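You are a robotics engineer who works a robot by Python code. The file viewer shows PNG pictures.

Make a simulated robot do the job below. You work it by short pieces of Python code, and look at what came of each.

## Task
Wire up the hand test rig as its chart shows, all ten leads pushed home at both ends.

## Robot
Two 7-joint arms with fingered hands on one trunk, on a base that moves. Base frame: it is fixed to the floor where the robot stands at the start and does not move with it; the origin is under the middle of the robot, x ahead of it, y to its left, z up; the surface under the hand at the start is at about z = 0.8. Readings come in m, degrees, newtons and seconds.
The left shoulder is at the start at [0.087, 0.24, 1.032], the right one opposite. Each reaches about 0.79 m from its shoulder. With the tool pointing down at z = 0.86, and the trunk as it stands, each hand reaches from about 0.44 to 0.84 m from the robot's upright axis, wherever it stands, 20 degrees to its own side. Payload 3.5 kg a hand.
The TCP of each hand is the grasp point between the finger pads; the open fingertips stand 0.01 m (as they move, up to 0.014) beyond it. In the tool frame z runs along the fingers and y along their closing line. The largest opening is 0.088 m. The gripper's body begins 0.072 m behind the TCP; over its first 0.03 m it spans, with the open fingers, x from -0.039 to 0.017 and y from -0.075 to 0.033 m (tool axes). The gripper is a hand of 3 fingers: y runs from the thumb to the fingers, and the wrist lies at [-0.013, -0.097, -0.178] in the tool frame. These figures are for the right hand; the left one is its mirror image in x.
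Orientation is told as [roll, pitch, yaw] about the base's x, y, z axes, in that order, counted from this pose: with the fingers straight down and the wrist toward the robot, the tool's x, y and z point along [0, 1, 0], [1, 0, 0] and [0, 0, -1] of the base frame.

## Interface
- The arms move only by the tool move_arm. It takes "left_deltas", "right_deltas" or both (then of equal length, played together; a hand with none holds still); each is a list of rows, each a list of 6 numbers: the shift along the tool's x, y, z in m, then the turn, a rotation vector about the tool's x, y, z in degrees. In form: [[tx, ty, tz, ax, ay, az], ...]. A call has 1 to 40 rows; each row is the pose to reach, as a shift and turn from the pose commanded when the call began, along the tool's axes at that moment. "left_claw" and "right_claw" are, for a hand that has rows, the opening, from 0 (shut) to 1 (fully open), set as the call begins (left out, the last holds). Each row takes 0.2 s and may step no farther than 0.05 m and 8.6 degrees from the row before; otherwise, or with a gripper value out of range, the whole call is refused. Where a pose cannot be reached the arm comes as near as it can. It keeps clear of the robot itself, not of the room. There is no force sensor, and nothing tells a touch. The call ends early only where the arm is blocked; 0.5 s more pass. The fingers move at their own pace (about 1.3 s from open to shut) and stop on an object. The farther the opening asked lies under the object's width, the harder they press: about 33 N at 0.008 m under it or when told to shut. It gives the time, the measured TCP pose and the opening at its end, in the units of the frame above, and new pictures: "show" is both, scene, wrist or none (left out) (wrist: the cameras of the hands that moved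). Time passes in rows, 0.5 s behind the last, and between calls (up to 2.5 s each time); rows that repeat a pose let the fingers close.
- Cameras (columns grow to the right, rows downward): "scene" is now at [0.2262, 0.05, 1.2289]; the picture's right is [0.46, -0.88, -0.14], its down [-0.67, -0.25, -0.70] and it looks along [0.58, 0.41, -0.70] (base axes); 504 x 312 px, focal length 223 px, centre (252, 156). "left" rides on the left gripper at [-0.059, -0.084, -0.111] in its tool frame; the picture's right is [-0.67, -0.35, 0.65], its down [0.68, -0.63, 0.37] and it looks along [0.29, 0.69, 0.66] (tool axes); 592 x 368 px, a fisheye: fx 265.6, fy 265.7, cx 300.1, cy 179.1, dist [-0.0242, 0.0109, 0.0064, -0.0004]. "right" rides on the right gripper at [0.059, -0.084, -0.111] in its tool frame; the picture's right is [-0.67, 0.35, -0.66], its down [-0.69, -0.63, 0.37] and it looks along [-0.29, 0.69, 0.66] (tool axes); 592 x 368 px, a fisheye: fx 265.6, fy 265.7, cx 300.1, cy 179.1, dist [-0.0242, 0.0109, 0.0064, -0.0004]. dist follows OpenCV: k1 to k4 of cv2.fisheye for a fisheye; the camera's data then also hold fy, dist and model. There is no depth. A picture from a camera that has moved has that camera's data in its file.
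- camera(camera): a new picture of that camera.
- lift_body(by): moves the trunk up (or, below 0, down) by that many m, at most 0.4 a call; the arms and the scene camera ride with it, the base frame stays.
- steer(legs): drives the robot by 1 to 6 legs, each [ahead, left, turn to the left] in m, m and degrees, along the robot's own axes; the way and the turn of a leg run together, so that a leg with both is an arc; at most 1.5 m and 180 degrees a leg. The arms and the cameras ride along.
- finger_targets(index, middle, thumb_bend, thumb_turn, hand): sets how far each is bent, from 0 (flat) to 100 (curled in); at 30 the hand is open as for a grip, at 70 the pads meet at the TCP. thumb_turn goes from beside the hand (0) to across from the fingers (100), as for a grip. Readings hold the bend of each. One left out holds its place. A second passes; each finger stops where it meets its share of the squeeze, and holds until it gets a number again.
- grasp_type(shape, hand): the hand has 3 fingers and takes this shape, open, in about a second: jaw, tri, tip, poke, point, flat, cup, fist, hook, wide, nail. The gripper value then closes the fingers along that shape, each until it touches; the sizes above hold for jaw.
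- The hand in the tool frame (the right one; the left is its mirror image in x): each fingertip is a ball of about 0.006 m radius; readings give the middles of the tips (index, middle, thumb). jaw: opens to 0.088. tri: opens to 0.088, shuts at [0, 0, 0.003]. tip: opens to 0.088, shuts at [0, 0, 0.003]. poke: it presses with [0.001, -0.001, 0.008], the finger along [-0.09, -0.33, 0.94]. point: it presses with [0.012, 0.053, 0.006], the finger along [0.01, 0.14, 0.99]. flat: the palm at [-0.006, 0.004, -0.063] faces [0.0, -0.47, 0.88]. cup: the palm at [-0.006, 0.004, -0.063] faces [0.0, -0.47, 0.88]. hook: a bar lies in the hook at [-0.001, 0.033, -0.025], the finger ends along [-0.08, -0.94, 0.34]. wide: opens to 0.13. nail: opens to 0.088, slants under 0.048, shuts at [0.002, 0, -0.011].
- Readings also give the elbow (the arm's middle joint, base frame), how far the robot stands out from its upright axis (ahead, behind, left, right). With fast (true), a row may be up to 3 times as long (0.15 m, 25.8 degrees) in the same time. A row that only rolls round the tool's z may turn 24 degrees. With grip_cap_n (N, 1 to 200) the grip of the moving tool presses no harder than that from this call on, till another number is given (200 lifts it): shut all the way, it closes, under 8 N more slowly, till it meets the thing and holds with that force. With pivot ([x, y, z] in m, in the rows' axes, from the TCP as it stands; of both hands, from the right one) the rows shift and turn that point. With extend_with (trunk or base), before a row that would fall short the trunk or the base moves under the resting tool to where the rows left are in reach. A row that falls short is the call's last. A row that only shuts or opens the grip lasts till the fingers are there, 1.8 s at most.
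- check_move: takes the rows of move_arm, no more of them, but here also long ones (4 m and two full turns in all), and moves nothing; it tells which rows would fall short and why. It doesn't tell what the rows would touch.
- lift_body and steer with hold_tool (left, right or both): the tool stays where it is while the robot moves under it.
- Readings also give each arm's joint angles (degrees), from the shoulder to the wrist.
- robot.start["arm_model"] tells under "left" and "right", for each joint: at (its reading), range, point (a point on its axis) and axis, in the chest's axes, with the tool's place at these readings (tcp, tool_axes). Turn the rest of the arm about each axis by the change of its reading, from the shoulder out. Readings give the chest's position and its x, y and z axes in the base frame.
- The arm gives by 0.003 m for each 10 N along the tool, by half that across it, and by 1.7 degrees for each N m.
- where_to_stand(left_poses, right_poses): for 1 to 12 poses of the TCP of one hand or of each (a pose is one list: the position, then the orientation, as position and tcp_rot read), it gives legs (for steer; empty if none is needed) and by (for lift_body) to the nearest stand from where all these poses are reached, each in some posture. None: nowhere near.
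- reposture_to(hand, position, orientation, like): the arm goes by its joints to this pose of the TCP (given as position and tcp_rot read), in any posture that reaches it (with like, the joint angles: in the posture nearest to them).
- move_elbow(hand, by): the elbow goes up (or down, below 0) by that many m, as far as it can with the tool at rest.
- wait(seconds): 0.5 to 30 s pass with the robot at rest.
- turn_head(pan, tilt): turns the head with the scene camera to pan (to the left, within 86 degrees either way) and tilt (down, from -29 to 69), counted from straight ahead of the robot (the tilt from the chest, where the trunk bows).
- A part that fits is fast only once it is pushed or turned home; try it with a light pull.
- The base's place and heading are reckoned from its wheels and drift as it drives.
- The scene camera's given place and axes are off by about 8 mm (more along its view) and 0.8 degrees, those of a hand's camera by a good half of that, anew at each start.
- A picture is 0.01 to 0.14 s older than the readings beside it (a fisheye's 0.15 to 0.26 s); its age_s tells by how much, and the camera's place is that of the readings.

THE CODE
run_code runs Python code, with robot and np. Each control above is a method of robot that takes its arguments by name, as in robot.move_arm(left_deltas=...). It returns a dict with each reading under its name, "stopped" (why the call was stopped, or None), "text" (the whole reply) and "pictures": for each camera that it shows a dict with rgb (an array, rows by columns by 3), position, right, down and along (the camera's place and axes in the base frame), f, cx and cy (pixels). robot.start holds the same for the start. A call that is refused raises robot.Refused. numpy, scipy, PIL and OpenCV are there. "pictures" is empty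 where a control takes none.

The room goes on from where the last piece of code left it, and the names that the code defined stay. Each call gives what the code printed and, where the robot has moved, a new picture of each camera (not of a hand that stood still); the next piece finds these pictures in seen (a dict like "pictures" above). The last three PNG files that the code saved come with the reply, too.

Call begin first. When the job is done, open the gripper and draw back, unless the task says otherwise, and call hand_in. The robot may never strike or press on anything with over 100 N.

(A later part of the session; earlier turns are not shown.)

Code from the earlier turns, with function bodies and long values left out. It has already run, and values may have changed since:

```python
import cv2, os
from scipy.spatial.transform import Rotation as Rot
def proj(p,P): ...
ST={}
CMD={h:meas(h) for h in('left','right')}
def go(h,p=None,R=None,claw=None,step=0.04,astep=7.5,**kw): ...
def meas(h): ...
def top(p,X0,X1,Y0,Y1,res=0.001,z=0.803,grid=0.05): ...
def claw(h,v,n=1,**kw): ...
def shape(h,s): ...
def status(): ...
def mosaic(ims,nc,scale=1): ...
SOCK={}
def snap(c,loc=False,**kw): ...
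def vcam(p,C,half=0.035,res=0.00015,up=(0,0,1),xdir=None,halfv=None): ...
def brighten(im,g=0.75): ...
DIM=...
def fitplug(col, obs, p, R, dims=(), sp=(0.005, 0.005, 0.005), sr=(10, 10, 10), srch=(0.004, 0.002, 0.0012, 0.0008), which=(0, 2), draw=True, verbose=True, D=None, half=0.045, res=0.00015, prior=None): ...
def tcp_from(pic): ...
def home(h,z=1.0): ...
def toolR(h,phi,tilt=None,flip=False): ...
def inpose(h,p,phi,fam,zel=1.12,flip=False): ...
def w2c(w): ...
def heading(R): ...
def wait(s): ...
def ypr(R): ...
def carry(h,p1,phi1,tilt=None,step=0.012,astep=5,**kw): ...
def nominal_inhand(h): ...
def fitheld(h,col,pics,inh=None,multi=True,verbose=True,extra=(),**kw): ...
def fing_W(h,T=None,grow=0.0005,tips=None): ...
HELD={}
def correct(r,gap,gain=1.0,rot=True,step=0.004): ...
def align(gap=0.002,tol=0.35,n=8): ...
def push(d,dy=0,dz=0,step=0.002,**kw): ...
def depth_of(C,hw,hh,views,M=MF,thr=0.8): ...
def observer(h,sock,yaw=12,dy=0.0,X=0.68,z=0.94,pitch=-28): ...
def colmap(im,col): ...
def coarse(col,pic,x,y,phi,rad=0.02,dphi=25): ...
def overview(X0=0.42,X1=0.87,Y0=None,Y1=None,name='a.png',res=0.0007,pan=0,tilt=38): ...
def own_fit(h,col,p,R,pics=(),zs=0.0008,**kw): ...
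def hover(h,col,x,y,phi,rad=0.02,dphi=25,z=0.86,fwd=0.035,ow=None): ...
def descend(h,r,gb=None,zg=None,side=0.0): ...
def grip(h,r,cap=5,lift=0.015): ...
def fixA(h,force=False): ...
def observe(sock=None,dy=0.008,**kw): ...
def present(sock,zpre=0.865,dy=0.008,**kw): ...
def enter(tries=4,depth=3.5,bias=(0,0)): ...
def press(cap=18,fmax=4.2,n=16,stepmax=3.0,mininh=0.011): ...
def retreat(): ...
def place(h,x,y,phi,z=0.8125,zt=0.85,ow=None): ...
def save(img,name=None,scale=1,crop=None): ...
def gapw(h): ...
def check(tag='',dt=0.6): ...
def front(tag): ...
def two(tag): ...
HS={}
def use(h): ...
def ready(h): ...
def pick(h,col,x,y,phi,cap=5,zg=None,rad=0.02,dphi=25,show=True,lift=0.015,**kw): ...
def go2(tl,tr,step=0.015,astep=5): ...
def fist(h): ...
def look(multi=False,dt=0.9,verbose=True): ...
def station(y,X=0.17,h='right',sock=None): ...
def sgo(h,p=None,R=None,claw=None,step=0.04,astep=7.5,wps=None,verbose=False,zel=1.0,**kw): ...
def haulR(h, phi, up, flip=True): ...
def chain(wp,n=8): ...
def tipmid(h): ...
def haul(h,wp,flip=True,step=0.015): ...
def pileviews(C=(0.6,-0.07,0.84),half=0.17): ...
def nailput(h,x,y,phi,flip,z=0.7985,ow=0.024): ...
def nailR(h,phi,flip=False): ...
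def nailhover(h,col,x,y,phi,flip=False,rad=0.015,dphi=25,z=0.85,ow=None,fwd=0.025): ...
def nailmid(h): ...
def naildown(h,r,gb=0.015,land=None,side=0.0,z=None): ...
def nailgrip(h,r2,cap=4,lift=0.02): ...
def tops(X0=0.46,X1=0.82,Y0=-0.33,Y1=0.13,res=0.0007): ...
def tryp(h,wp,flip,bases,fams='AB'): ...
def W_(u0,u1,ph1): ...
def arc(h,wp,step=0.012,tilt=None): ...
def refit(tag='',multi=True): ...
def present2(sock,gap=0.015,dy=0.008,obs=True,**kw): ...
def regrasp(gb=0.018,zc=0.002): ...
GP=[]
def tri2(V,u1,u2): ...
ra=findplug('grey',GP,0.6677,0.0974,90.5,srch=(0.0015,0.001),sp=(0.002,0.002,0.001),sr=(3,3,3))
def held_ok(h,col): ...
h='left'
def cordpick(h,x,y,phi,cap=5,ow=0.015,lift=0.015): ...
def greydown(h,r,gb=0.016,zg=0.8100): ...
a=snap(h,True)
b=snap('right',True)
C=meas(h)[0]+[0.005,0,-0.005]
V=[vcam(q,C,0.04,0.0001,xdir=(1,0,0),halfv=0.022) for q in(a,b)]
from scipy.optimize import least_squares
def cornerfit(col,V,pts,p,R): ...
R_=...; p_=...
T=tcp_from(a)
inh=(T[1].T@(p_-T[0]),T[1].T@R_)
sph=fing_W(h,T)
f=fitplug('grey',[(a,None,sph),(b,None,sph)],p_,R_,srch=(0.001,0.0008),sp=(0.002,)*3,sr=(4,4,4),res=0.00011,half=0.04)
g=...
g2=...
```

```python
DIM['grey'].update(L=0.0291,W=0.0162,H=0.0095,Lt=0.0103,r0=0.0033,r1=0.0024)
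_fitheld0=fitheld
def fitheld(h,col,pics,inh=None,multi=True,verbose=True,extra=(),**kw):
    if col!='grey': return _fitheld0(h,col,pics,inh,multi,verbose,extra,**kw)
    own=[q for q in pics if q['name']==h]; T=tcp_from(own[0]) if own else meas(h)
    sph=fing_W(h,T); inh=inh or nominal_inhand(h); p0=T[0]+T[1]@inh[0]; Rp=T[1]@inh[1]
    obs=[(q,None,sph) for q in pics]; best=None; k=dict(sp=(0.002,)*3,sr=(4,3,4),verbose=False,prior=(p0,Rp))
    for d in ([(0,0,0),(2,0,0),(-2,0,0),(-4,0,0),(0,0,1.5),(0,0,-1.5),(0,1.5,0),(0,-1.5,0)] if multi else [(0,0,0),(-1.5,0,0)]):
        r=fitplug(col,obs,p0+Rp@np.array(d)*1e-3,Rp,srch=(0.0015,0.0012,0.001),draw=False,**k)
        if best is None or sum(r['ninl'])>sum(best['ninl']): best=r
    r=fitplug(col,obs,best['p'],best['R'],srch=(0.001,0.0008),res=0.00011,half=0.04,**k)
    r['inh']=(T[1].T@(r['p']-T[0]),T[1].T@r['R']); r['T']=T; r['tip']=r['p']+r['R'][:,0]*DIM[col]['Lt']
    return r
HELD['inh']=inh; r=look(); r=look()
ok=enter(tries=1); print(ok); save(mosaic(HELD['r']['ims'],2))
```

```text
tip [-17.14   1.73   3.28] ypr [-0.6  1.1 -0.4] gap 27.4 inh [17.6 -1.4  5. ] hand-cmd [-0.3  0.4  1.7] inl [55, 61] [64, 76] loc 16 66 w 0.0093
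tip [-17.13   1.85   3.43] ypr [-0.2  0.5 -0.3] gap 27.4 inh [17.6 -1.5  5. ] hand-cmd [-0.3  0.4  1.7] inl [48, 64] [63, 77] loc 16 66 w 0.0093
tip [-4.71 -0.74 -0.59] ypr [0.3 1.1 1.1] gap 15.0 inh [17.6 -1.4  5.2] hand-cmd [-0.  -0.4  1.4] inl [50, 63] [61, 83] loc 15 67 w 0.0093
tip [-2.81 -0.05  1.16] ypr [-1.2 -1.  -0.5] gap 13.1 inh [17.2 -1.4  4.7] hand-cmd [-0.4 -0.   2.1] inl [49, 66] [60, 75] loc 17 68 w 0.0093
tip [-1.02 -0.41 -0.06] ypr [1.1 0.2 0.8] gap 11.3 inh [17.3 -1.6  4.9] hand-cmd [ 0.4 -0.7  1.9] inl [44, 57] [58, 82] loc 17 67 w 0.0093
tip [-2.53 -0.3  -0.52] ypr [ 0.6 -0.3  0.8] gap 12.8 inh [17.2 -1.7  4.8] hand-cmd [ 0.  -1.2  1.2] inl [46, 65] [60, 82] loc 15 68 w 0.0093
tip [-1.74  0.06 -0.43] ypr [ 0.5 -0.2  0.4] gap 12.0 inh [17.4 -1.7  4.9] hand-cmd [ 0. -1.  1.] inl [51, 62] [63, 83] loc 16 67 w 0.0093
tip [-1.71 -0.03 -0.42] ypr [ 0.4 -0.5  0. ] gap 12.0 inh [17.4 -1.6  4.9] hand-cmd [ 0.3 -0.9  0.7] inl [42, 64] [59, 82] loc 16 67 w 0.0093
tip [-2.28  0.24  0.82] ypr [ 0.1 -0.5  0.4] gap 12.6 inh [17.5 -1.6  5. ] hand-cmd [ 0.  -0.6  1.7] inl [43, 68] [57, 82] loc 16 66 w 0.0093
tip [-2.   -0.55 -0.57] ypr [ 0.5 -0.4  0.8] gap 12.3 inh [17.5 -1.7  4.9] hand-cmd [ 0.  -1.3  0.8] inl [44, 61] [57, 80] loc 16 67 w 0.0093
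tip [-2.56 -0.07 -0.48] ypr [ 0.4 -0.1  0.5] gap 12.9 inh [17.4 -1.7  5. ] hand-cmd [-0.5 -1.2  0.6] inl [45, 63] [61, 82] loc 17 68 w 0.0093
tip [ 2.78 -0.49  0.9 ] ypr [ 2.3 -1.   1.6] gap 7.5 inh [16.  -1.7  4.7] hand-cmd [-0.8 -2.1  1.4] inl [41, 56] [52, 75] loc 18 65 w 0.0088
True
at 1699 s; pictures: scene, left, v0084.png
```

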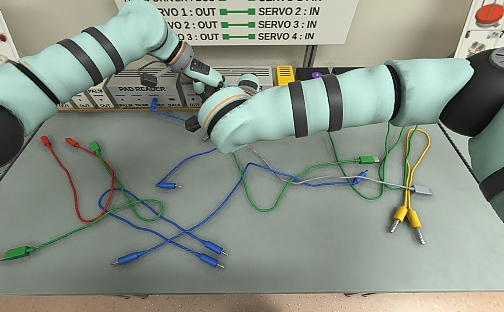

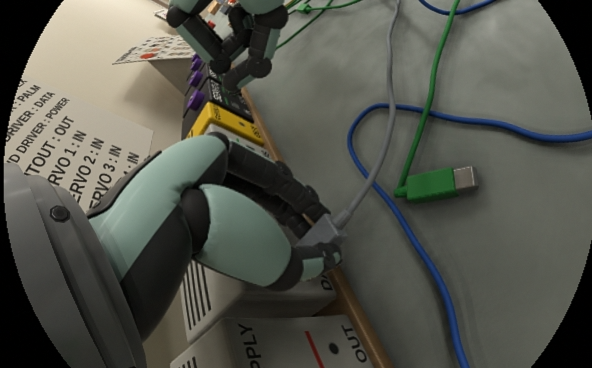

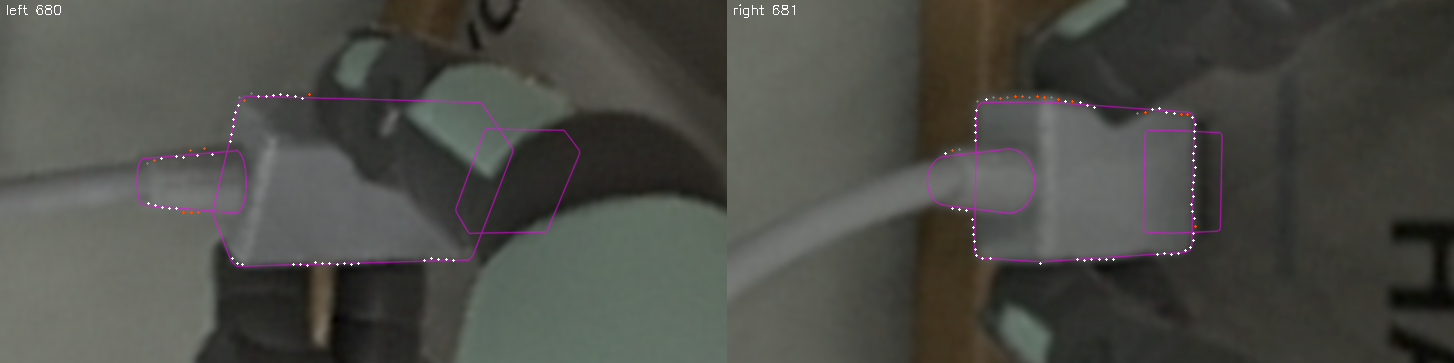

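```python
g=press(cap=16,fmax=4.0); print(g); save(mosaic(HELD['r']['ims'],2))
```

```text
tip [ 2.81 -0.31  0.97] ypr [ 1.3 -0.2  1. ] gap 7.5 inh [16.  -1.7  4.4] hand-cmd [-0.7 -1.7  1.3] inl [38, 57] [51, 72] loc 17 67 w 0.0092
tip [4.5  0.1  0.72] ypr [ 2.3 -0.2  0.6] gap 5.8 inh [15.4 -1.9  4.2] hand-cmd [-1.5 -1.9  1. ] inl [42, 53] [51, 68] loc 17 67 w 0.009
tip [ 5.31 -0.04  0.68] ypr [3.8 1.8 1.4] gap 5.0 inh [14.6 -1.7  5.1] hand-cmd [-2.8 -2.6  2.2] inl [50, 49] [56, 65] loc 21 68 w 0.0082
tip [9.07 0.18 0.61] ypr [1.9 0.2 1.3] gap 1.2 inh [15.1 -1.1  4.9] hand-cmd [-2.6 -2.1  1.9] inl [46, 46] [51, 64] loc 19 69 w 0.0082
tip [9.39 0.03 0.75] ypr [0.4 0.1 0.7] gap 0.9 inh [13.7 -1.1  4.7] hand-cmd [-3.5 -2.4  2. ] inl [43, 45] [54, 66] loc 20 72 w 0.0082
tip [9.31 0.23 0.83] ypr [ 0.9 -0.2  0.7] gap 1.0 inh [12.4 -1.1  4.3] hand-cmd [-3.8 -2.3  1.8] inl [49, 52] [59, 80] loc 20 74 w 0.0082
tip [9.47 0.29 0.74] ypr [ 1.4 -0.6  0.9] gap 0.8 inh [11.  -0.7  4.4] hand-cmd [-3.5 -2.   1.8] inl [47, 56] [57, 76] loc 20 74 w 0.0078
tip [9.42 0.15 0.69] ypr [ 1.2 -0.4  0.7] gap 0.9 inh [10.7 -0.6  4.5] hand-cmd [-4.6 -2.2  1.8] inl [48, 53] [55, 71] loc 20 74 w 0.0077
bottomed, gap 0.88 defl 4.2
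tip [9.6  0.22 0.7 ] ypr [ 1.1 -0.8  1. ] gap 0.7 inh [10.7  1.8  3.6] hand-cmd [-1.   0.2  0.8] inl [77, 73] [98, 91] loc 21 70 w 0.0258
0.7019809059607418
at 1715 s; pictures: scene, left, v0085.png
```

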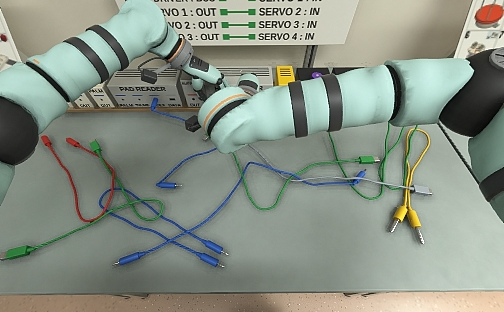

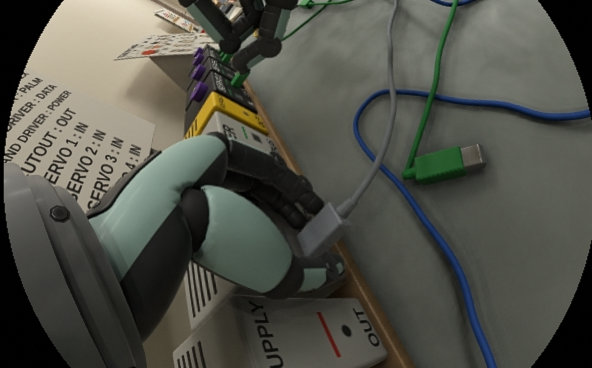

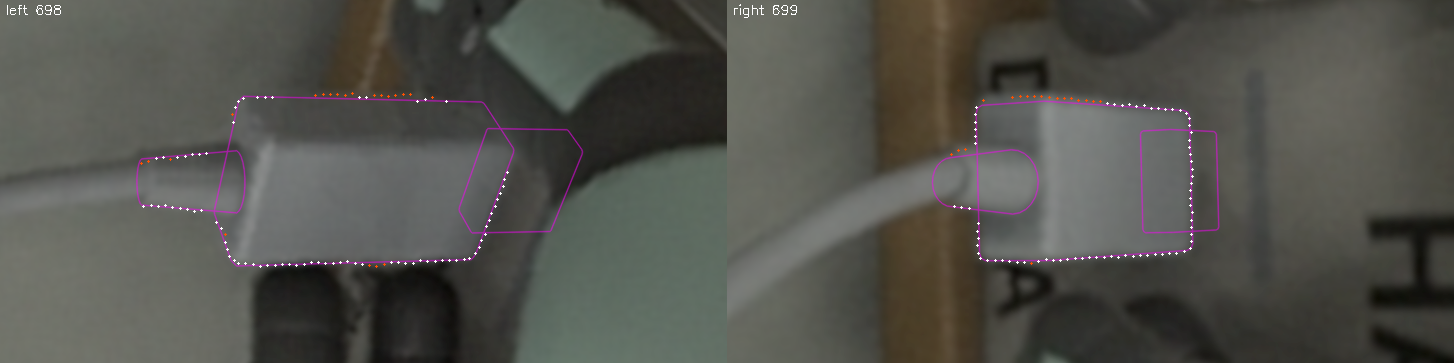

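```python
f=retreat(); HELD.clear(); HS.clear()
for hh in('right','left'): sgo(hh,*home(hh))
s=overview(Y0=-0.5,Y1=0.25,res=0.0006,pan=0)
WG=[(0.745,0.055,0.811,165,4),(0.735,0.05,0.87,140,4),(0.74,0.0,0.90,70,4),(0.77,-0.06,0.87,10,4),(0.833,-0.07,0.845,0,4)]
tryp('right',WG,False,[(0.17,0.1),(0.17,0.15),(0.17,0.2),(0.17,0.25)],fams='B')
tryp('right',WG[:3],False,[(0.17,0.15),(0.17,0.2),(0.17,0.25),(0.17,0.3)],fams='B')
WG2=[(w[0],w[1],w[2],w[3]-360,w[4]) for w in WG[:1]]+[(0.735,0.05,0.87,-170,4),(0.74,0.0,0.90,-90,4),(0.77,-0.06,0.87,-10,4),(0.833,-0.07,0.845,0,4)]
tryp('left',WG2,False,[(0.17,-0.1),(0.17,-0.2),(0.17,-0.3)],fams='B')
```

```text
SEATED dDATA [-0.81  0.14  0.61] [ 0.9 -0.7  2.2] [57, 69] [85, 94]
right flip False (0.17, 0.1) [('B', 1.02, 0.0, 1), ('B', 1.1, 0.0, 8)]
right flip False (0.17, 0.15) [('B', 1.02, 0.0, 1), ('B', 1.1, 0.0, 19)]
right flip False (0.17, 0.2) [('B', 1.02, 0.0, 1), ('B', 1.1, 0.0, 17)]
right flip False (0.17, 0.25) [('B', 1.02, 0.0, 1), ('B', 1.1, 0.0, 15)]
right flip False (0.17, 0.15) [('B', 1.02, 0.0, 1), ('B', 1.1, 0.0, 19)]
right flip False (0.17, 0.2) [('B', 1.02, 0.0, 1), ('B', 1.1, 0.0, 17)]
right flip False (0.17, 0.25) [('B', 1.02, 0.0, 1), ('B', 1.1, 0.0, 15)]
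right flip False (0.17, 0.3) [('B', 1.02, 0.0, 1), ('B', 1.1, 0.0, 12), ('B', 1.18, 0.0, 1)]
left flip False (0.17, -0.1) [('B', 1.02, 0.0, 1), ('B', 1.1, 0.0, 5), ('B', 1.18, 0.0, 5)]
left flip False (0.17, -0.2) [('B', 1.02, 0.0, 1), ('B', 1.1, 0.0, 4), ('B', 1.18, 0.0, 9)]
left flip False (0.17, -0.3) [('B', 1.02, 0.131, 1), ('B', 1.1, 0.0, 2), ('B', 1.18, 0.0, 4)]
at 1726 s; pictures: scene, right, left, v0086.png
```

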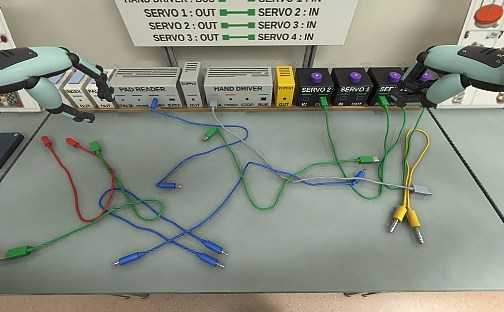

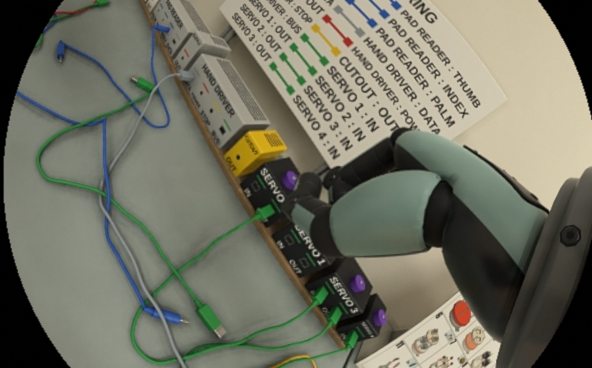

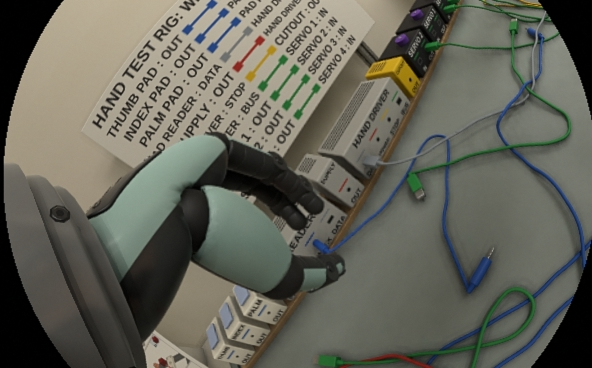

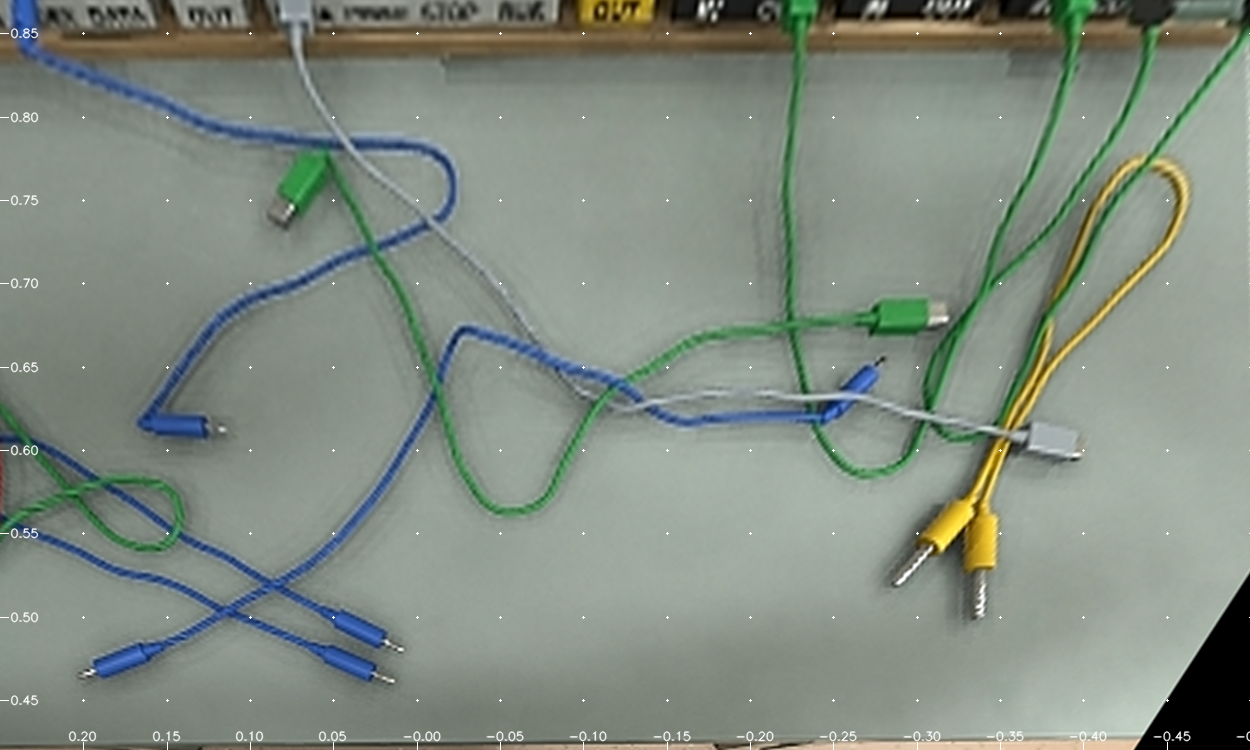

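```python
fist('left'); ready('right'); station(0.13,h='right'); h='right'
claw(h,w2c(0.025),n=6,verbose=False); sgo(h,[0.68,0.0,1.0],None)
inpose(h,np.array([0.71,0.06,0.95]),148,'B',1.14)
r=hover(h,'green',0.762,0.058,148,0.02,25,ow=0.025)
save(mosaic(r['ims']+[brighten(top(r['pic'],0.70,0.82,-0.02,0.12,0.0003,z=0.806))],2)); status()
```

```text
loc right 703 n 70 / 70 face 31 med 0.06 d mm [1.2 3.6 0.6] deg [-0.02  0.02 -0.03] sd [0.04 0.1  0.1 ]
reloc: base [0.1656 0.1242 0.198 ] -> [0.1669 0.128  0.1656]
right [0.7104 0.059  0.9488] [  -4.3    0.  -121.7] [131.1, 27.4, -106.4, 61.0, -121.3, 157.3, -75.6] [ 0.5651 -0.0687  1.1674]
fit green p [0.7519 0.0722 0.8071] ypr [144.5   2.8   3.3] sd mm [0.27 0.19 0.56] deg [1.46 1.42 0.62] inl [109] of [121] {}
coarse score 0.49
left [0.6482 0.3485 0.9995] [  0.  -15.2 -24.9] cmderr [-0.4  0.3 -1.2] w 0.0 fist q [101.5, 105.6, -66.1, 138.4, 93.7, -55.5, 61.3] elb [0.342 0.645 1.14 ]
right [0.7304 0.0771 0.8597] [  -4.     0.  -121.9] cmderr [-1.9  0.5 -0.3] w 0.0276 tri q [119.3, 18.6, -105.7, 50.4, -118.9, 145.3, -67.6] elb [ 0.581 -0.044  1.101]
base [0.1669 0.128  0.1656] chest [0.2268 0.1288 1.0407] t 1746.4
at 1746 s; pictures: scene, right, left, v0087.png
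```

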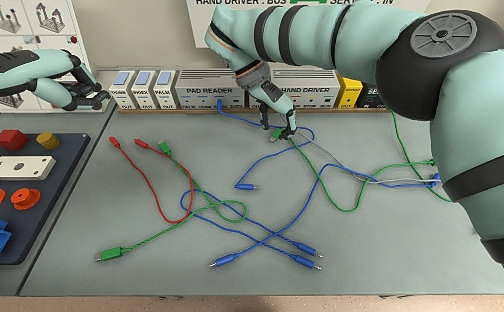

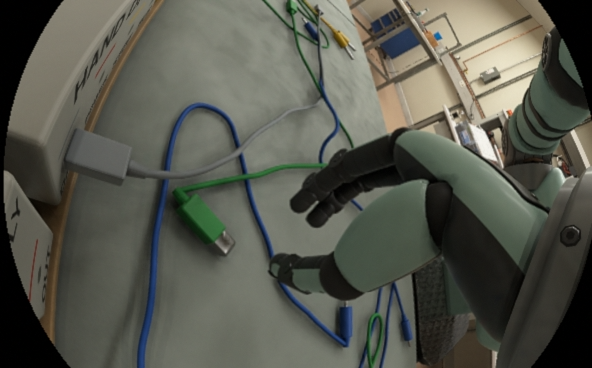

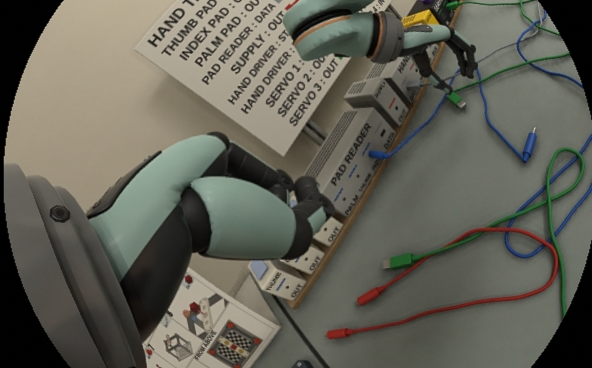

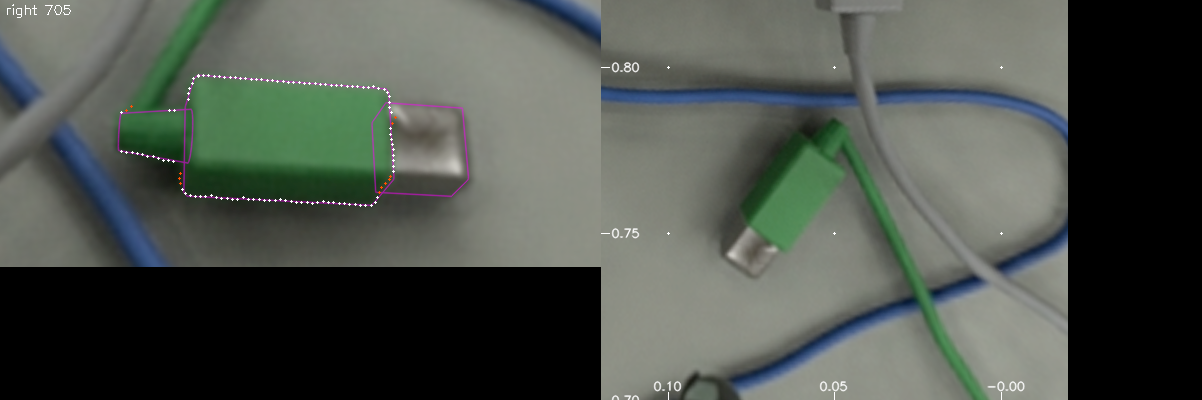

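```python
r2=descend(h,r,gb=0.016); f=grip(h,r2,4); check('up')
arc(h,[(0.745,0.055,0.86,130),(0.735,0.01,0.90,75),(0.755,-0.05,0.885,20)]); check('arc')
r=present('dBUS'); save(mosaic(f['ims']+r['ims'],2))
```

```text
fit green p [0.7521 0.0727 0.8062] ypr [140.9  -1.7   8.8] sd mm [0.57 0.21 0.45] deg [2.82 1.99 1.2 ] inl [82] of [89] {}
xy error mm [-2.1 -0.5  0. ]
w 0.0098 [[0.0071, 0.0103, 0.0021], [-0.0068, 0.0111, 0.0037], [-0.0002, -0.0127, 0.0031]] inh [-16.2   0.9   6.7] ypr [143.9   0.2   4.1] inl [47] [51]
up gap 23.4 w 0.0098 [65.0, 65.0, 66.0, 100.0] inh [-16.6   1.9   8.1] rel [-0.1  0.7  3.2] inl [42] OK
arc gap 22.9 w 0.0098 [65.0, 65.0, 66.0, 100.0] inh [-16.1   1.4   7.5] rel [0.3 1.3 0.3] inl [49] OK
tip [-18.11  -2.03  -0.85] ypr [-0.2  1.4  0.2] gap 30.1 inh [-15.2  -0.6   5.1] hand-cmd [-1.6 -1.4 -0.6] inl [70, 69] [71, 91] loc 16 63 w 0.0097
at 1773 s; pictures: scene, right, left, v0088.png
```

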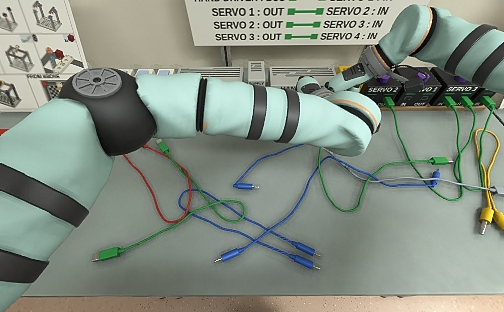

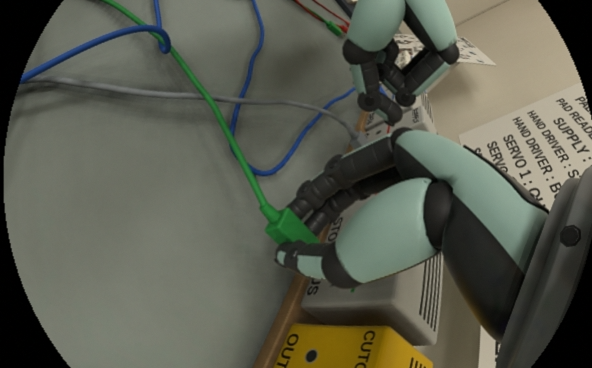

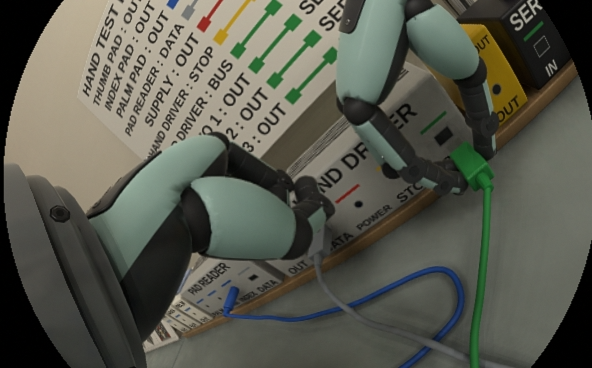

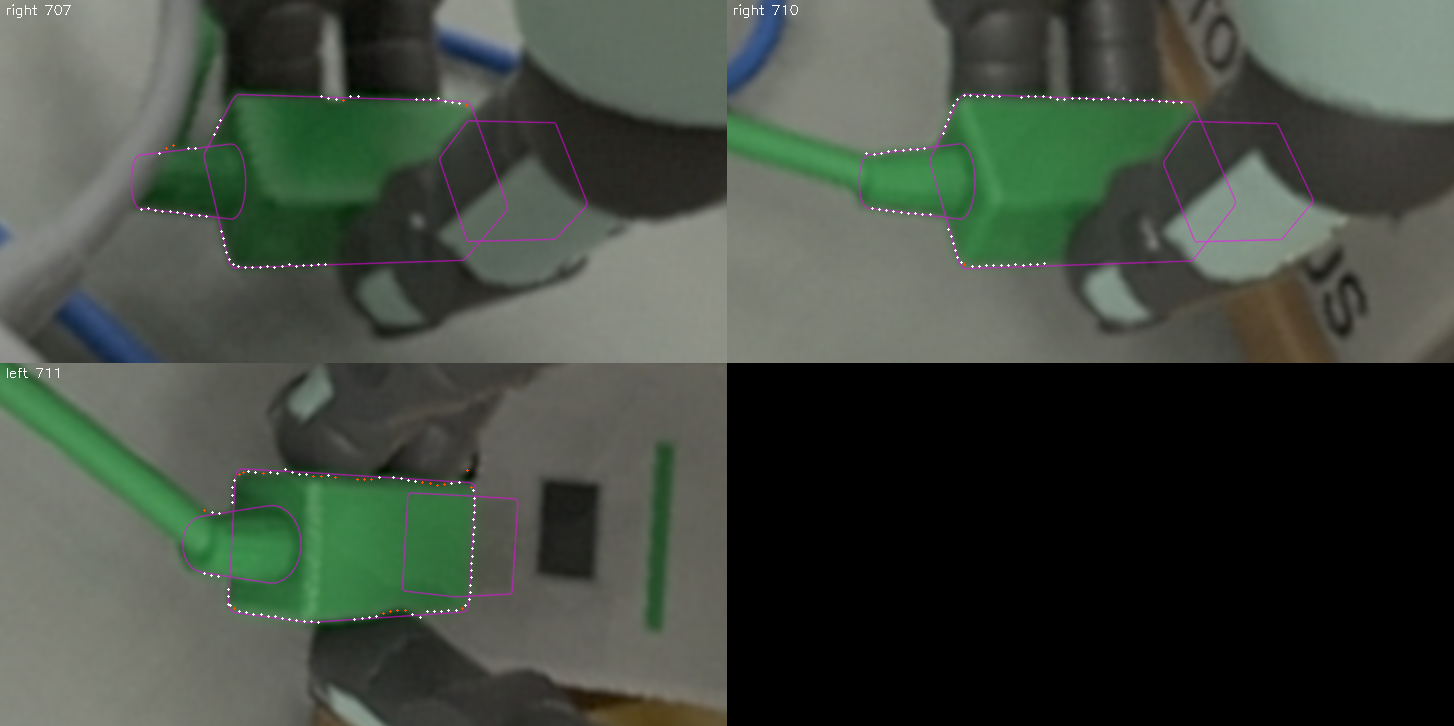

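```python
ok=enter(); print(ok)
if ok:
    g=press(); print('gap',g)
save(mosaic(HELD['r']['ims'],2))
```

```text
tip [-6.06 -1.56 -0.  ] ypr [-0.4 -0.2 -1. ] gap 18.1 inh [-15.1  -0.8   4.9] hand-cmd [-2.5 -2.6 -0.9] inl [66, 76] [71, 89] loc 16 63 w 0.0097
tip [-0.4   0.19  1.17] ypr [-1.5  0.1 -1.3] gap 12.4 inh [-15.1  -1.1   5. ] hand-cmd [-0.9 -1.8  0.5] inl [62, 79] [69, 88] loc 16 63 w 0.0097
tip [-2.09  1.22  0.73] ypr [ 1.1 -0.7 -0.7] gap 14.1 inh [-15.   -0.9   4.8] hand-cmd [-1.  -1.2  0.5] inl [62, 73] [69, 90] loc 16 62 w 0.0098
tip [-2.02  1.06 -0.08] ypr [-0.1  0.2  0.2] gap 14.0 inh [-15.1  -0.9   4.8] hand-cmd [-1.  -0.5  0.3] inl [67, 75] [69, 86] loc 16 63 w 0.0098
tip [-2.12 -0.68 -0.9 ] ypr [-0.1  0.1  0.7] gap 14.1 inh [-15.   -0.8   4.9] hand-cmd [-1.1 -1.5 -0.6] inl [65, 75] [70, 89] loc 16 65 w 0.0098
tip [-2.07 -0.72 -0.95] ypr [-0.2  0.2  0.7] gap 14.1 inh [-15.1  -0.9   4.9] hand-cmd [-1.2 -2.  -1.2] inl [66, 76] [70, 88] loc 16 65 w 0.0098
tip [-1.84  0.32 -0.05] ypr [-0.2  0.2  0.2] gap 13.8 inh [-15.   -0.9   4.8] hand-cmd [-1.  -1.4 -1.1] inl [66, 72] [70, 87] loc 16 65 w 0.0098
tip [ 2.12 -0.45  0.29] ypr [-2.1  0.1  0.5] gap 9.9 inh [-14.   -1.3   4.8] hand-cmd [-2.4 -1.3 -0.7] inl [70, 70] [75, 87] loc 17 65 w 0.0097
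True
tip [ 2.29 -0.57  0.26] ypr [-3.9  0.6 -0. ] gap 9.7 inh [-14.3  -1.1   4.6] hand-cmd [-2.5 -1.1 -0.9] inl [61, 68] [73, 84] loc 17 66 w 0.0091
tip [ 5.88 -0.82  0.37] ypr [-2.   0.7 -0.5] gap 6.1 inh [-14.5  -0.7   4.5] hand-cmd [-2.7 -1.5 -0.6] inl [65, 64] [75, 87] loc 18 67 w 0.0091
tip [ 7.03 -0.58  0.09] ypr [-1.7  1.5  0.1] gap 5.0 inh [-14.1  -0.4   4.9] hand-cmd [-4.2 -1.2 -0.2] inl [69, 61] [72, 83] loc 18 66 w 0.0091
tip [11.19 -0.41  0.06] ypr [ 1.   1.4 -1.1] gap 0.8 inh [-14.1   0.2   5. ] hand-cmd [-3.  -2.   0.1] inl [67, 58] [68, 80] loc 20 64 w 0.0083
tip [11.48 -0.36 -0.07] ypr [-0.1  1.1 -0.3] gap 0.5 inh [-13.4  -0.1   5. ] hand-cmd [-4.6 -1.5  0.2] inl [72, 64] [74, 83] loc 21 64 w 0.0082
bottomed, gap 0.52 defl 3.6
tip [11.52 -0.21  0.02] ypr [ 0.1  0.2 -0.1] gap 0.5 inh [-12.6   0.4   5.3] hand-cmd [-1.  -1.9  0.4] inl [94, 82] [99, 87] loc 21 60 w 0.0237
gap 0.47505101740585864
at 1798 s; pictures: scene, right, v0089.png
```

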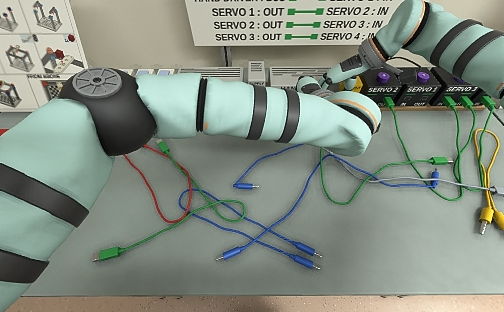

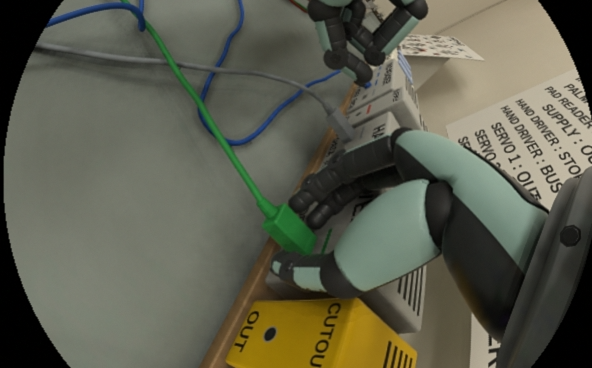

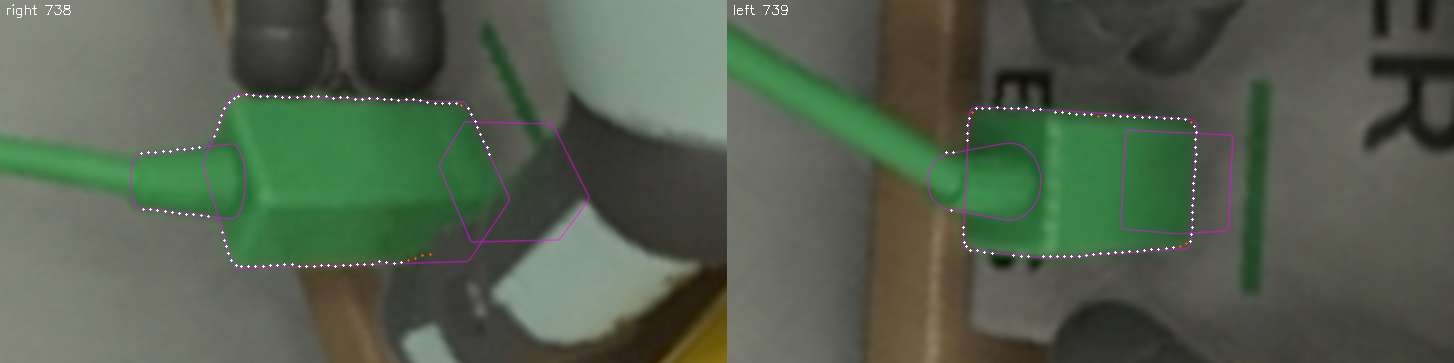

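```python
f=retreat(); HELD.clear(); HS.clear()
def park(hs=('left','right')):
    for hh in hs:
        q=ST[hh+'_joint angles']
        if q[5]>-20 or not(-40<q[6]<160): fixA(hh,True)
        else: sgo(hh,*home(hh))
park(); station(-0.16,h='right'); h='right'
r=hover(h,'green',0.68,-0.305,-88,0.025,20,ow=0.025); assert r['ninl'][0]>50 and abs(ypr(r['R'])[2])<15
save(mosaic(r['ims']+[brighten(top(r['pic'],0.58,0.76,-0.38,-0.16,0.0003,z=0.806))],2))
```

```text
SEATED dBUS [-0.33 -0.2  -0.05] [0.1 0.2 0.8] [81, 82] [85, 89]
right [ 0.6478 -0.0906  1.0001] [  0.1 -15.3  25.1] [61.2, 101.7, -21.0, 136.6, 98.2, -62.7, 61.0] [ 0.3537 -0.3935  1.1064]
loc right 742 n 46 / 47 face 25 med 0.03 d mm [-0.5 -4.6  0.3] deg [0.02 0.01 0.08] sd [0.06 0.13 0.12]
reloc: base [ 0.1751 -0.1595  0.3656] -> [ 0.1745 -0.1648  0.4443]
fit green p [ 0.6812 -0.308   0.8073] ypr [-88.1   3.    6.2] sd mm [0.28 0.08 0.54] deg [1.   1.14 0.47] inl [128] of [130] {}
coarse score 0.59
at 1819 s; pictures: scene, right, left, v0090.png
```

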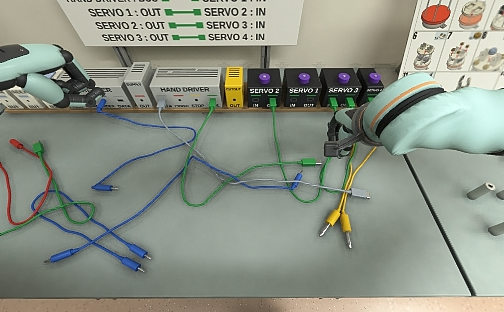

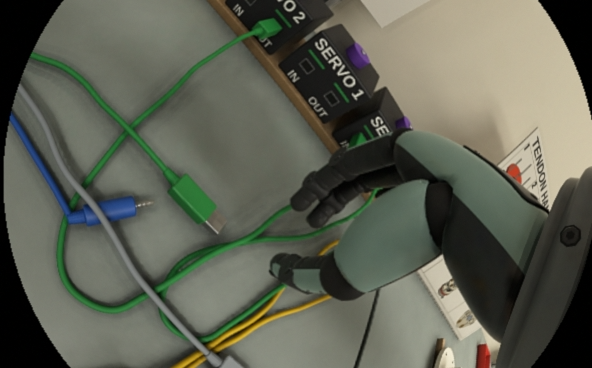

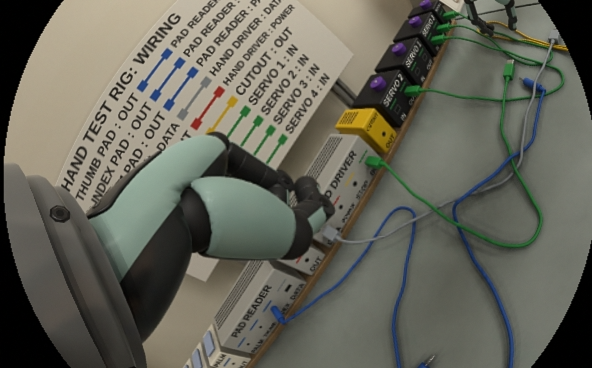

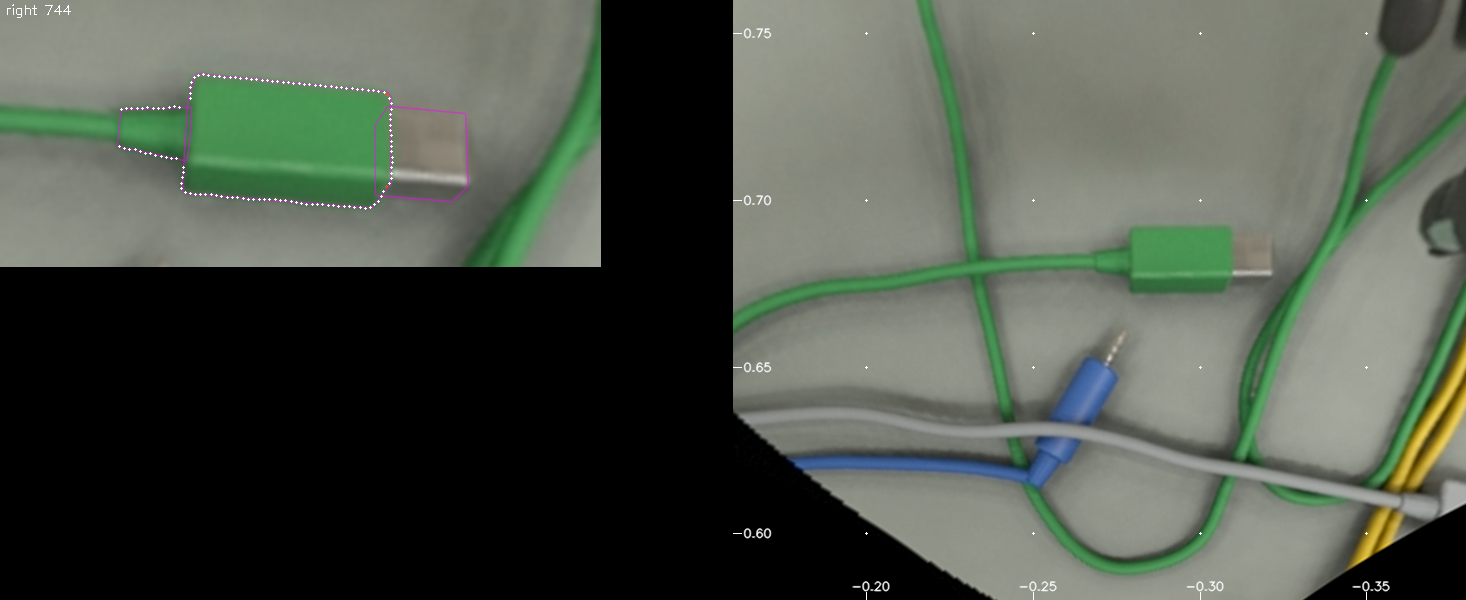

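```python
def seat(sock,**kw):
    r=present(sock,**kw); ok=enter(); print('entered',ok)
    if not ok: save(mosaic(HELD['r']['ims'],2)); raise RuntimeError('not entered')
    g=press(); print('gap',g); return g
r2=descend(h,r); f=grip(h,r2,4); check('up')
arc(h,[(0.70,-0.285,0.85,-60),(0.745,-0.275,0.86,-20)]); check('arc')
g=seat('s1in'); save(mosaic(HELD['r']['ims'],2))
```

```text
fit green p [ 0.6824 -0.309   0.8055] ypr [-89.1   1.    6.3] sd mm [0.31 0.28 0.36] deg [2.02 1.32 0.83] inl [87] of [93] {}
xy error mm [ 1.4 -0.6  0. ]
w 0.0111 [[0.0087, 0.01, 0.0044], [-0.0072, 0.0111, 0.0031], [0.0001, -0.0139, 0.0022]] inh [-16.3   0.6   6.6] ypr [-85.1   0.    1.6] inl [62] [64]
up gap 24.4 w 0.0111 [66.0, 66.0, 64.0, 100.0] inh [-16.4   0.7   6.7] rel [ 2.7 -0.   0.5] inl [62] OK
arc gap 24.4 w 0.0097 [65.0, 66.0, 65.0, 100.0] inh [-16.7   0.8   6.8] rel [ 2.3 -2.4 -0.3] inl [54] OK
tip [-16.35  -3.54   1.72] ypr [-0.  -6.9 -3.3] gap 28.3 inh [-16.   -1.8   3.4] hand-cmd [-0.4 -1.7 -1.7] inl [68, 78] [75, 98] loc 28 61 w 0.0095
tip [-4.93 -0.62  1.16] ypr [-0.9 -1.4  2. ] gap 16.9 inh [-16.   -1.9   3. ] hand-cmd [-0.4 -1.9 -1.2] inl [71, 80] [76, 93] loc 30 61 w 0.0095
tip [-2.54  2.18  1.04] ypr [ 2.9 -1.4 -1.8] gap 14.5 inh [-16.2  -0.8   2.6] hand-cmd [-1.1 -1.3 -1.3] inl [73, 69] [79, 86] loc 29 61 w 0.01
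tip [-2.01 -1.13 -0.11] ypr [-1.   0.6  1.3] gap 14.0 inh [-15.9  -1.3   2.8] hand-cmd [-0.8 -1.8 -1.1] inl [73, 76] [77, 89] loc 32 62 w 0.0098
tip [-2.04  0.16 -0.41] ypr [-0.  -0.7 -0.4] gap 14.0 inh [-15.9  -1.3   2.7] hand-cmd [-0.9 -1.3 -1.7] inl [73, 69] [77, 80] loc 29 61 w 0.0098
tip [-2.02  0.29 -0.52] ypr [ 0.2 -0.6  0.6] gap 14.0 inh [-15.9  -1.2   2.8] hand-cmd [-0.9 -1.2 -2. ] inl [75, 76] [78, 90] loc 29 61 w 0.0098
tip [-0.99  0.79  1.24] ypr [ 0.7 -1.2 -0.2] gap 13.0 inh [-16.2  -1.1   2.3] hand-cmd [-0.2 -0.6 -1.2] inl [76, 76] [78, 88] loc 30 62 w 0.0108
tip [-2.83 -0.58  1.24] ypr [-0.1 -1.1  1. ] gap 14.8 inh [-16.1  -1.3   2.1] hand-cmd [-0.9 -1.3 -0.8] inl [72, 73] [76, 88] loc 30 61 w 0.0107
tip [-2.17 -0.23  0.16] ypr [-0.4 -0.5  0.5] gap 14.2 inh [-16.1  -1.3   2.1] hand-cmd [-1.1 -1.2 -1.1] inl [73, 72] [76, 87] loc 30 61 w 0.0107
tip [ 2.06 -0.4   0.2 ] ypr [-0.   0.7  1.4] gap 9.9 inh [-14.9  -1.1   2.5] hand-cmd [-2.3 -1.8 -0.5] inl [77, 68] [81, 82] loc 31 64 w 0.0107
entered True
tip [ 2.22 -0.48  0.32] ypr [ 1.7  0.9 -0.6] gap 9.8 inh [-14.8  -1.    2.5] hand-cmd [-2.  -2.3 -0.4] inl [68, 51] [71, 63] loc 30 63 w 0.0071
tip [ 5.52 -0.38  0.13] ypr [-0.9  0.7 -0.3] gap 6.5 inh [-14.6  -1.3   2.2] hand-cmd [-2.4 -1.8 -0.7] inl [64, 51] [71, 68] loc 28 64 w 0.0083
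tip [ 6.75 -0.53  0.14] ypr [-3.6  1.5 -0.9] gap 5.2 inh [-13.8  -1.7   2.7] hand-cmd [-3.2 -0.9 -0. ] inl [63, 52] [70, 67] loc 27 64 w 0.0074
tip [ 8.48  0.93 -0.86] ypr [-0.   4.2  4. ] gap 3.5 inh [-12.4  -1.    3.6] hand-cmd [-3.  -0.4  0.5] inl [63, 37] [76, 64] loc 14 67 w 0.0067
tip [ 9.07 -1.42  1.44] ypr [-2.8 -1.3 -2.2] gap 2.9 inh [-11.9  -2.    2.1] hand-cmd [-5.2 -1.3  0.7] inl [68, 43] [79, 73] loc 20 67 w 0.0066
tip [10.22 -0.86  0.59] ypr [-1.6  0.2 -1.1] gap 1.8 inh [-11.8  -1.7   2.8] hand-cmd [-6.6 -0.9  0.5] inl [66, 47] [79, 71] loc 19 65 w 0.0066
tip [10.74 -0.56  0.33] ypr [-0.7  1.  -1. ] gap 1.3 inh [-11.8  -1.3   3.2] hand-cmd [-7.2 -0.9  0.9] inl [67, 49] [78, 71] loc 19 66 w 0.0066
high force, gap 1.26 defl 6.1
tip [10.91 -0.41  0.37] ypr [-1.7  0.1 -1.8] gap 1.1 inh [-15.2   2.3   2. ] hand-cmd [-5.7 -4.1 -0.2] inl [89, 47] [97, 51] loc 22 66 w 0.0236
gap 1.0887519770694798
at 1876 s; pictures: scene, right, left, v0091.png
```

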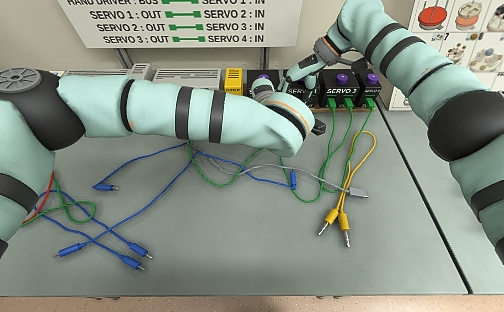

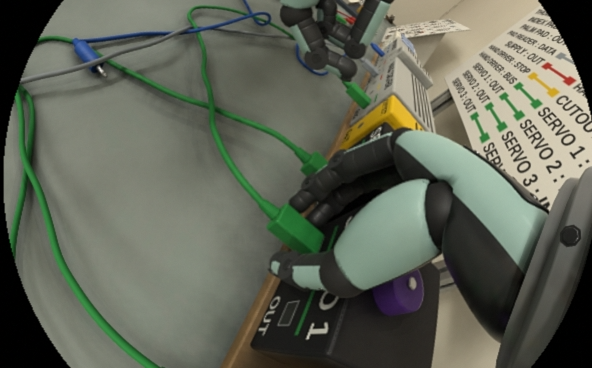

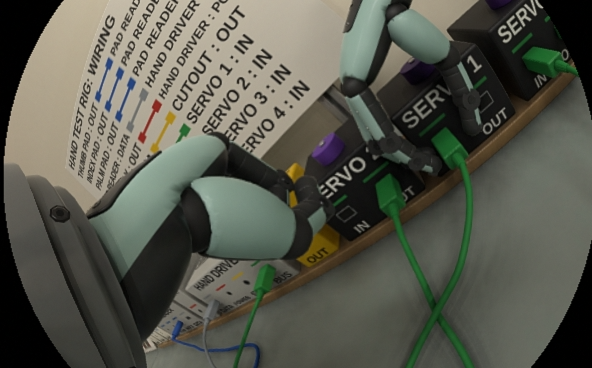

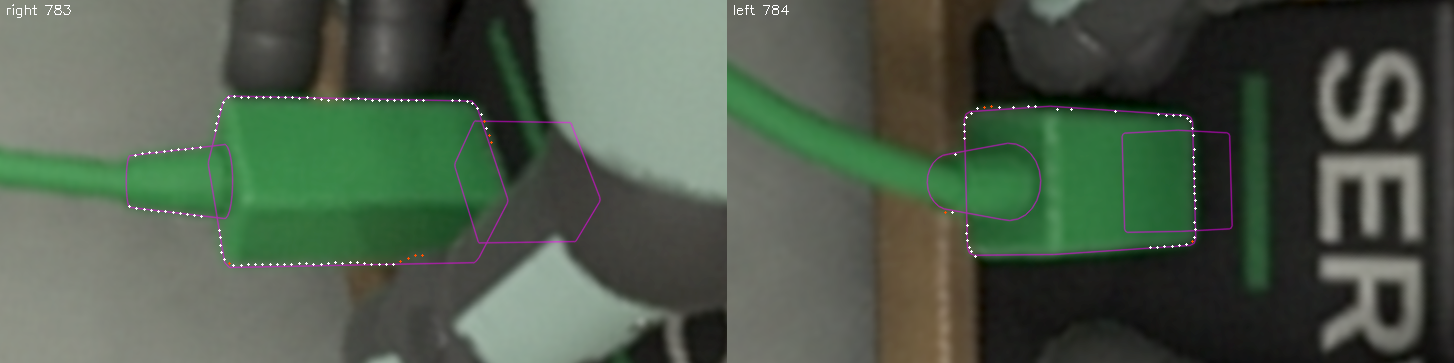

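```python
status()
go(h,CMD[h][0]+[-0.010,0,0.002],None,step=0.003,verbose=False); wait(0.6)
def regrasp(gb=0.018,zc=0.002,tilt=None):
    h=HELD['h']; D=DIM[HELD['col']]; r=HELD['r']; p,Rp=r['p'].copy(),r['R'].copy()
    claw(h,w2c(D['W']+0.010),n=3,verbose=False); wait(0.3)
    R=toolR(h,0,tilt); g=p-Rp[:,0]*gb-R[:,2]*zc
    if ST[h+'_shape']!='tri':
        go(h,CMD[h][0]+[-0.008,0,0.0],None,step=0.004,verbose=False)
        go(h,CMD[h][0]+[-0.012,0,0.045],None,step=0.012,verbose=False)
        shape(h,'tri'); claw(h,w2c(D['W']+0.010),n=7,verbose=False)
    else: go(h,CMD[h][0]+[-0.003,0,0.018],None,step=0.006,verbose=False)
    sgo(h,g+[0,0,0.02],R,step=0.012); wait(0.5); off=meas(h)[0]-CMD[h][0]; off[2]*=0.5
    go(h,g-off*0.7,R,step=0.006,verbose=False); wait(0.6)
    T=meas(h); HELD['inh']=(T[1].T@(p-T[0]),T[1].T@Rp); r=look(multi=True)
    for k in range(2):
        c=r['T'][1].T@(r['p']-r['R'][:,0]*gb-r['T'][0]); e=c-[0,0,zc]; print('grip point err',(e*1e3).round(1))
        if np.abs(e[1:]).max()<0.0008: break
        go(h,CMD[h][0]+r['T'][1]@e*0.8,None,step=0.003,verbose=False); T=meas(h); HELD['inh']=(T[1].T@(r['p']-T[0]),T[1].T@r['R']); r=look()
    HELD['b0']=(r['T'][0]-CMD[h][0])[0]*1e3
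    claw(h,0,n=5,grip_cap_n=5,verbose=False); return look()
r=regrasp(gb=0.019,zc=0.003,tilt=6); g=press(); print(g); save(mosaic(HELD['r']['ims'],2))
```

```text
left [ 0.7854 -0.1885  0.8778] [ -0.1 -28.1  12.1] cmderr [ 0.1 -1.7  1.1] w 0.0 fist q [104.4, 27.7, -84.0, 96.6, 66.4, -119.0, 145.4] elb [0.591 0.072 1.045]
right [ 0.8352 -0.2755  0.8444] [ 6.  -1.  90.3] cmderr [-4.5 -2.7 -0.4] w 0.0236 tri q [94.4, 33.3, -55.0, 35.0, 142.9, -102.9, -37.2] elb [ 0.59  -0.444  1.013]
base [ 0.1745 -0.1648  0.4443] chest [ 0.227  -0.168   1.0393] t 1875.7
tip [10.85 -0.31  0.32] ypr [-1.5  0.3 -1.4] gap 1.1 inh [-19.8  -0.2   4.2] hand-cmd [-1.7 -0.5 -1. ] inl [72, 38] [76, 39] loc 27 60 w 0.0253
grip point err [-0.9  0.3 -0.9]
tip [10.9  -0.27  0.32] ypr [-1.4  0.2 -1.1] gap 1.1 inh [-19.2  -0.6   5.1] hand-cmd [-1.8 -0.4 -0.7] inl [73, 45] [78, 45] loc 27 62 w 0.0253
grip point err [-0.3 -0.1  0.1]
tip [10.95 -0.38  0.32] ypr [-0.7 -0.2 -1.1] gap 1.0 inh [-18.9  -0.6   4.6] hand-cmd [-1.4 -0.6 -1.3] inl [56, 57] [61, 68] loc 30 64 w 0.0098
tip [10.91 -0.44  0.32] ypr [-0.5 -0.2 -1.4] gap 1.1 inh [-19.   -0.6   4.6] hand-cmd [-1.5 -0.7 -1.3] inl [56, 50] [59, 69] loc 31 64 w 0.0079
tip [11.06 -0.54  0.27] ypr [-1.3  0.8 -1.8] gap 0.9 inh [-18.   -0.5   5.1] hand-cmd [-3.5 -0.6 -0.6] inl [54, 46] [58, 64] loc 31 64 w 0.0072
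tip [12.58  2.16 -1.48] ypr [ 2.9  4.4 -2.1] gap -0.6 inh [-16.5   0.8   6.1] hand-cmd [-3.4 -0.  -0.3] inl [52, 25] [57, 41] loc 17 65 w 0.0075
tip [11.44 -0.66  0.35] ypr [-0.6 -0.1 -2.2] gap 0.6 inh [-16.4  -0.4   4.4] hand-cmd [-5.9 -1.2 -0.5] inl [58, 53] [63, 70] loc 32 65 w 0.0075
tip [11.5  -0.62  0.32] ypr [-0.6 -0.1 -2.2] gap 0.5 inh [-15.7  -0.4   4.3] hand-cmd [-6.4 -1.2 -0.5] inl [64, 51] [65, 69] loc 31 66 w 0.0079
bottomed, gap 0.50 defl 4.6
tip [11.67 -0.38  0.27] ypr [-0.5 -0.6 -2. ] gap 0.3 inh [-14.2   0.6   3.5] hand-cmd [-0.9 -1.8 -1.4] inl [85, 46] [90, 46] loc 28 63 w 0.0233
0.3312175734969669
at 1901 s; pictures: scene, right, v0092.png
```

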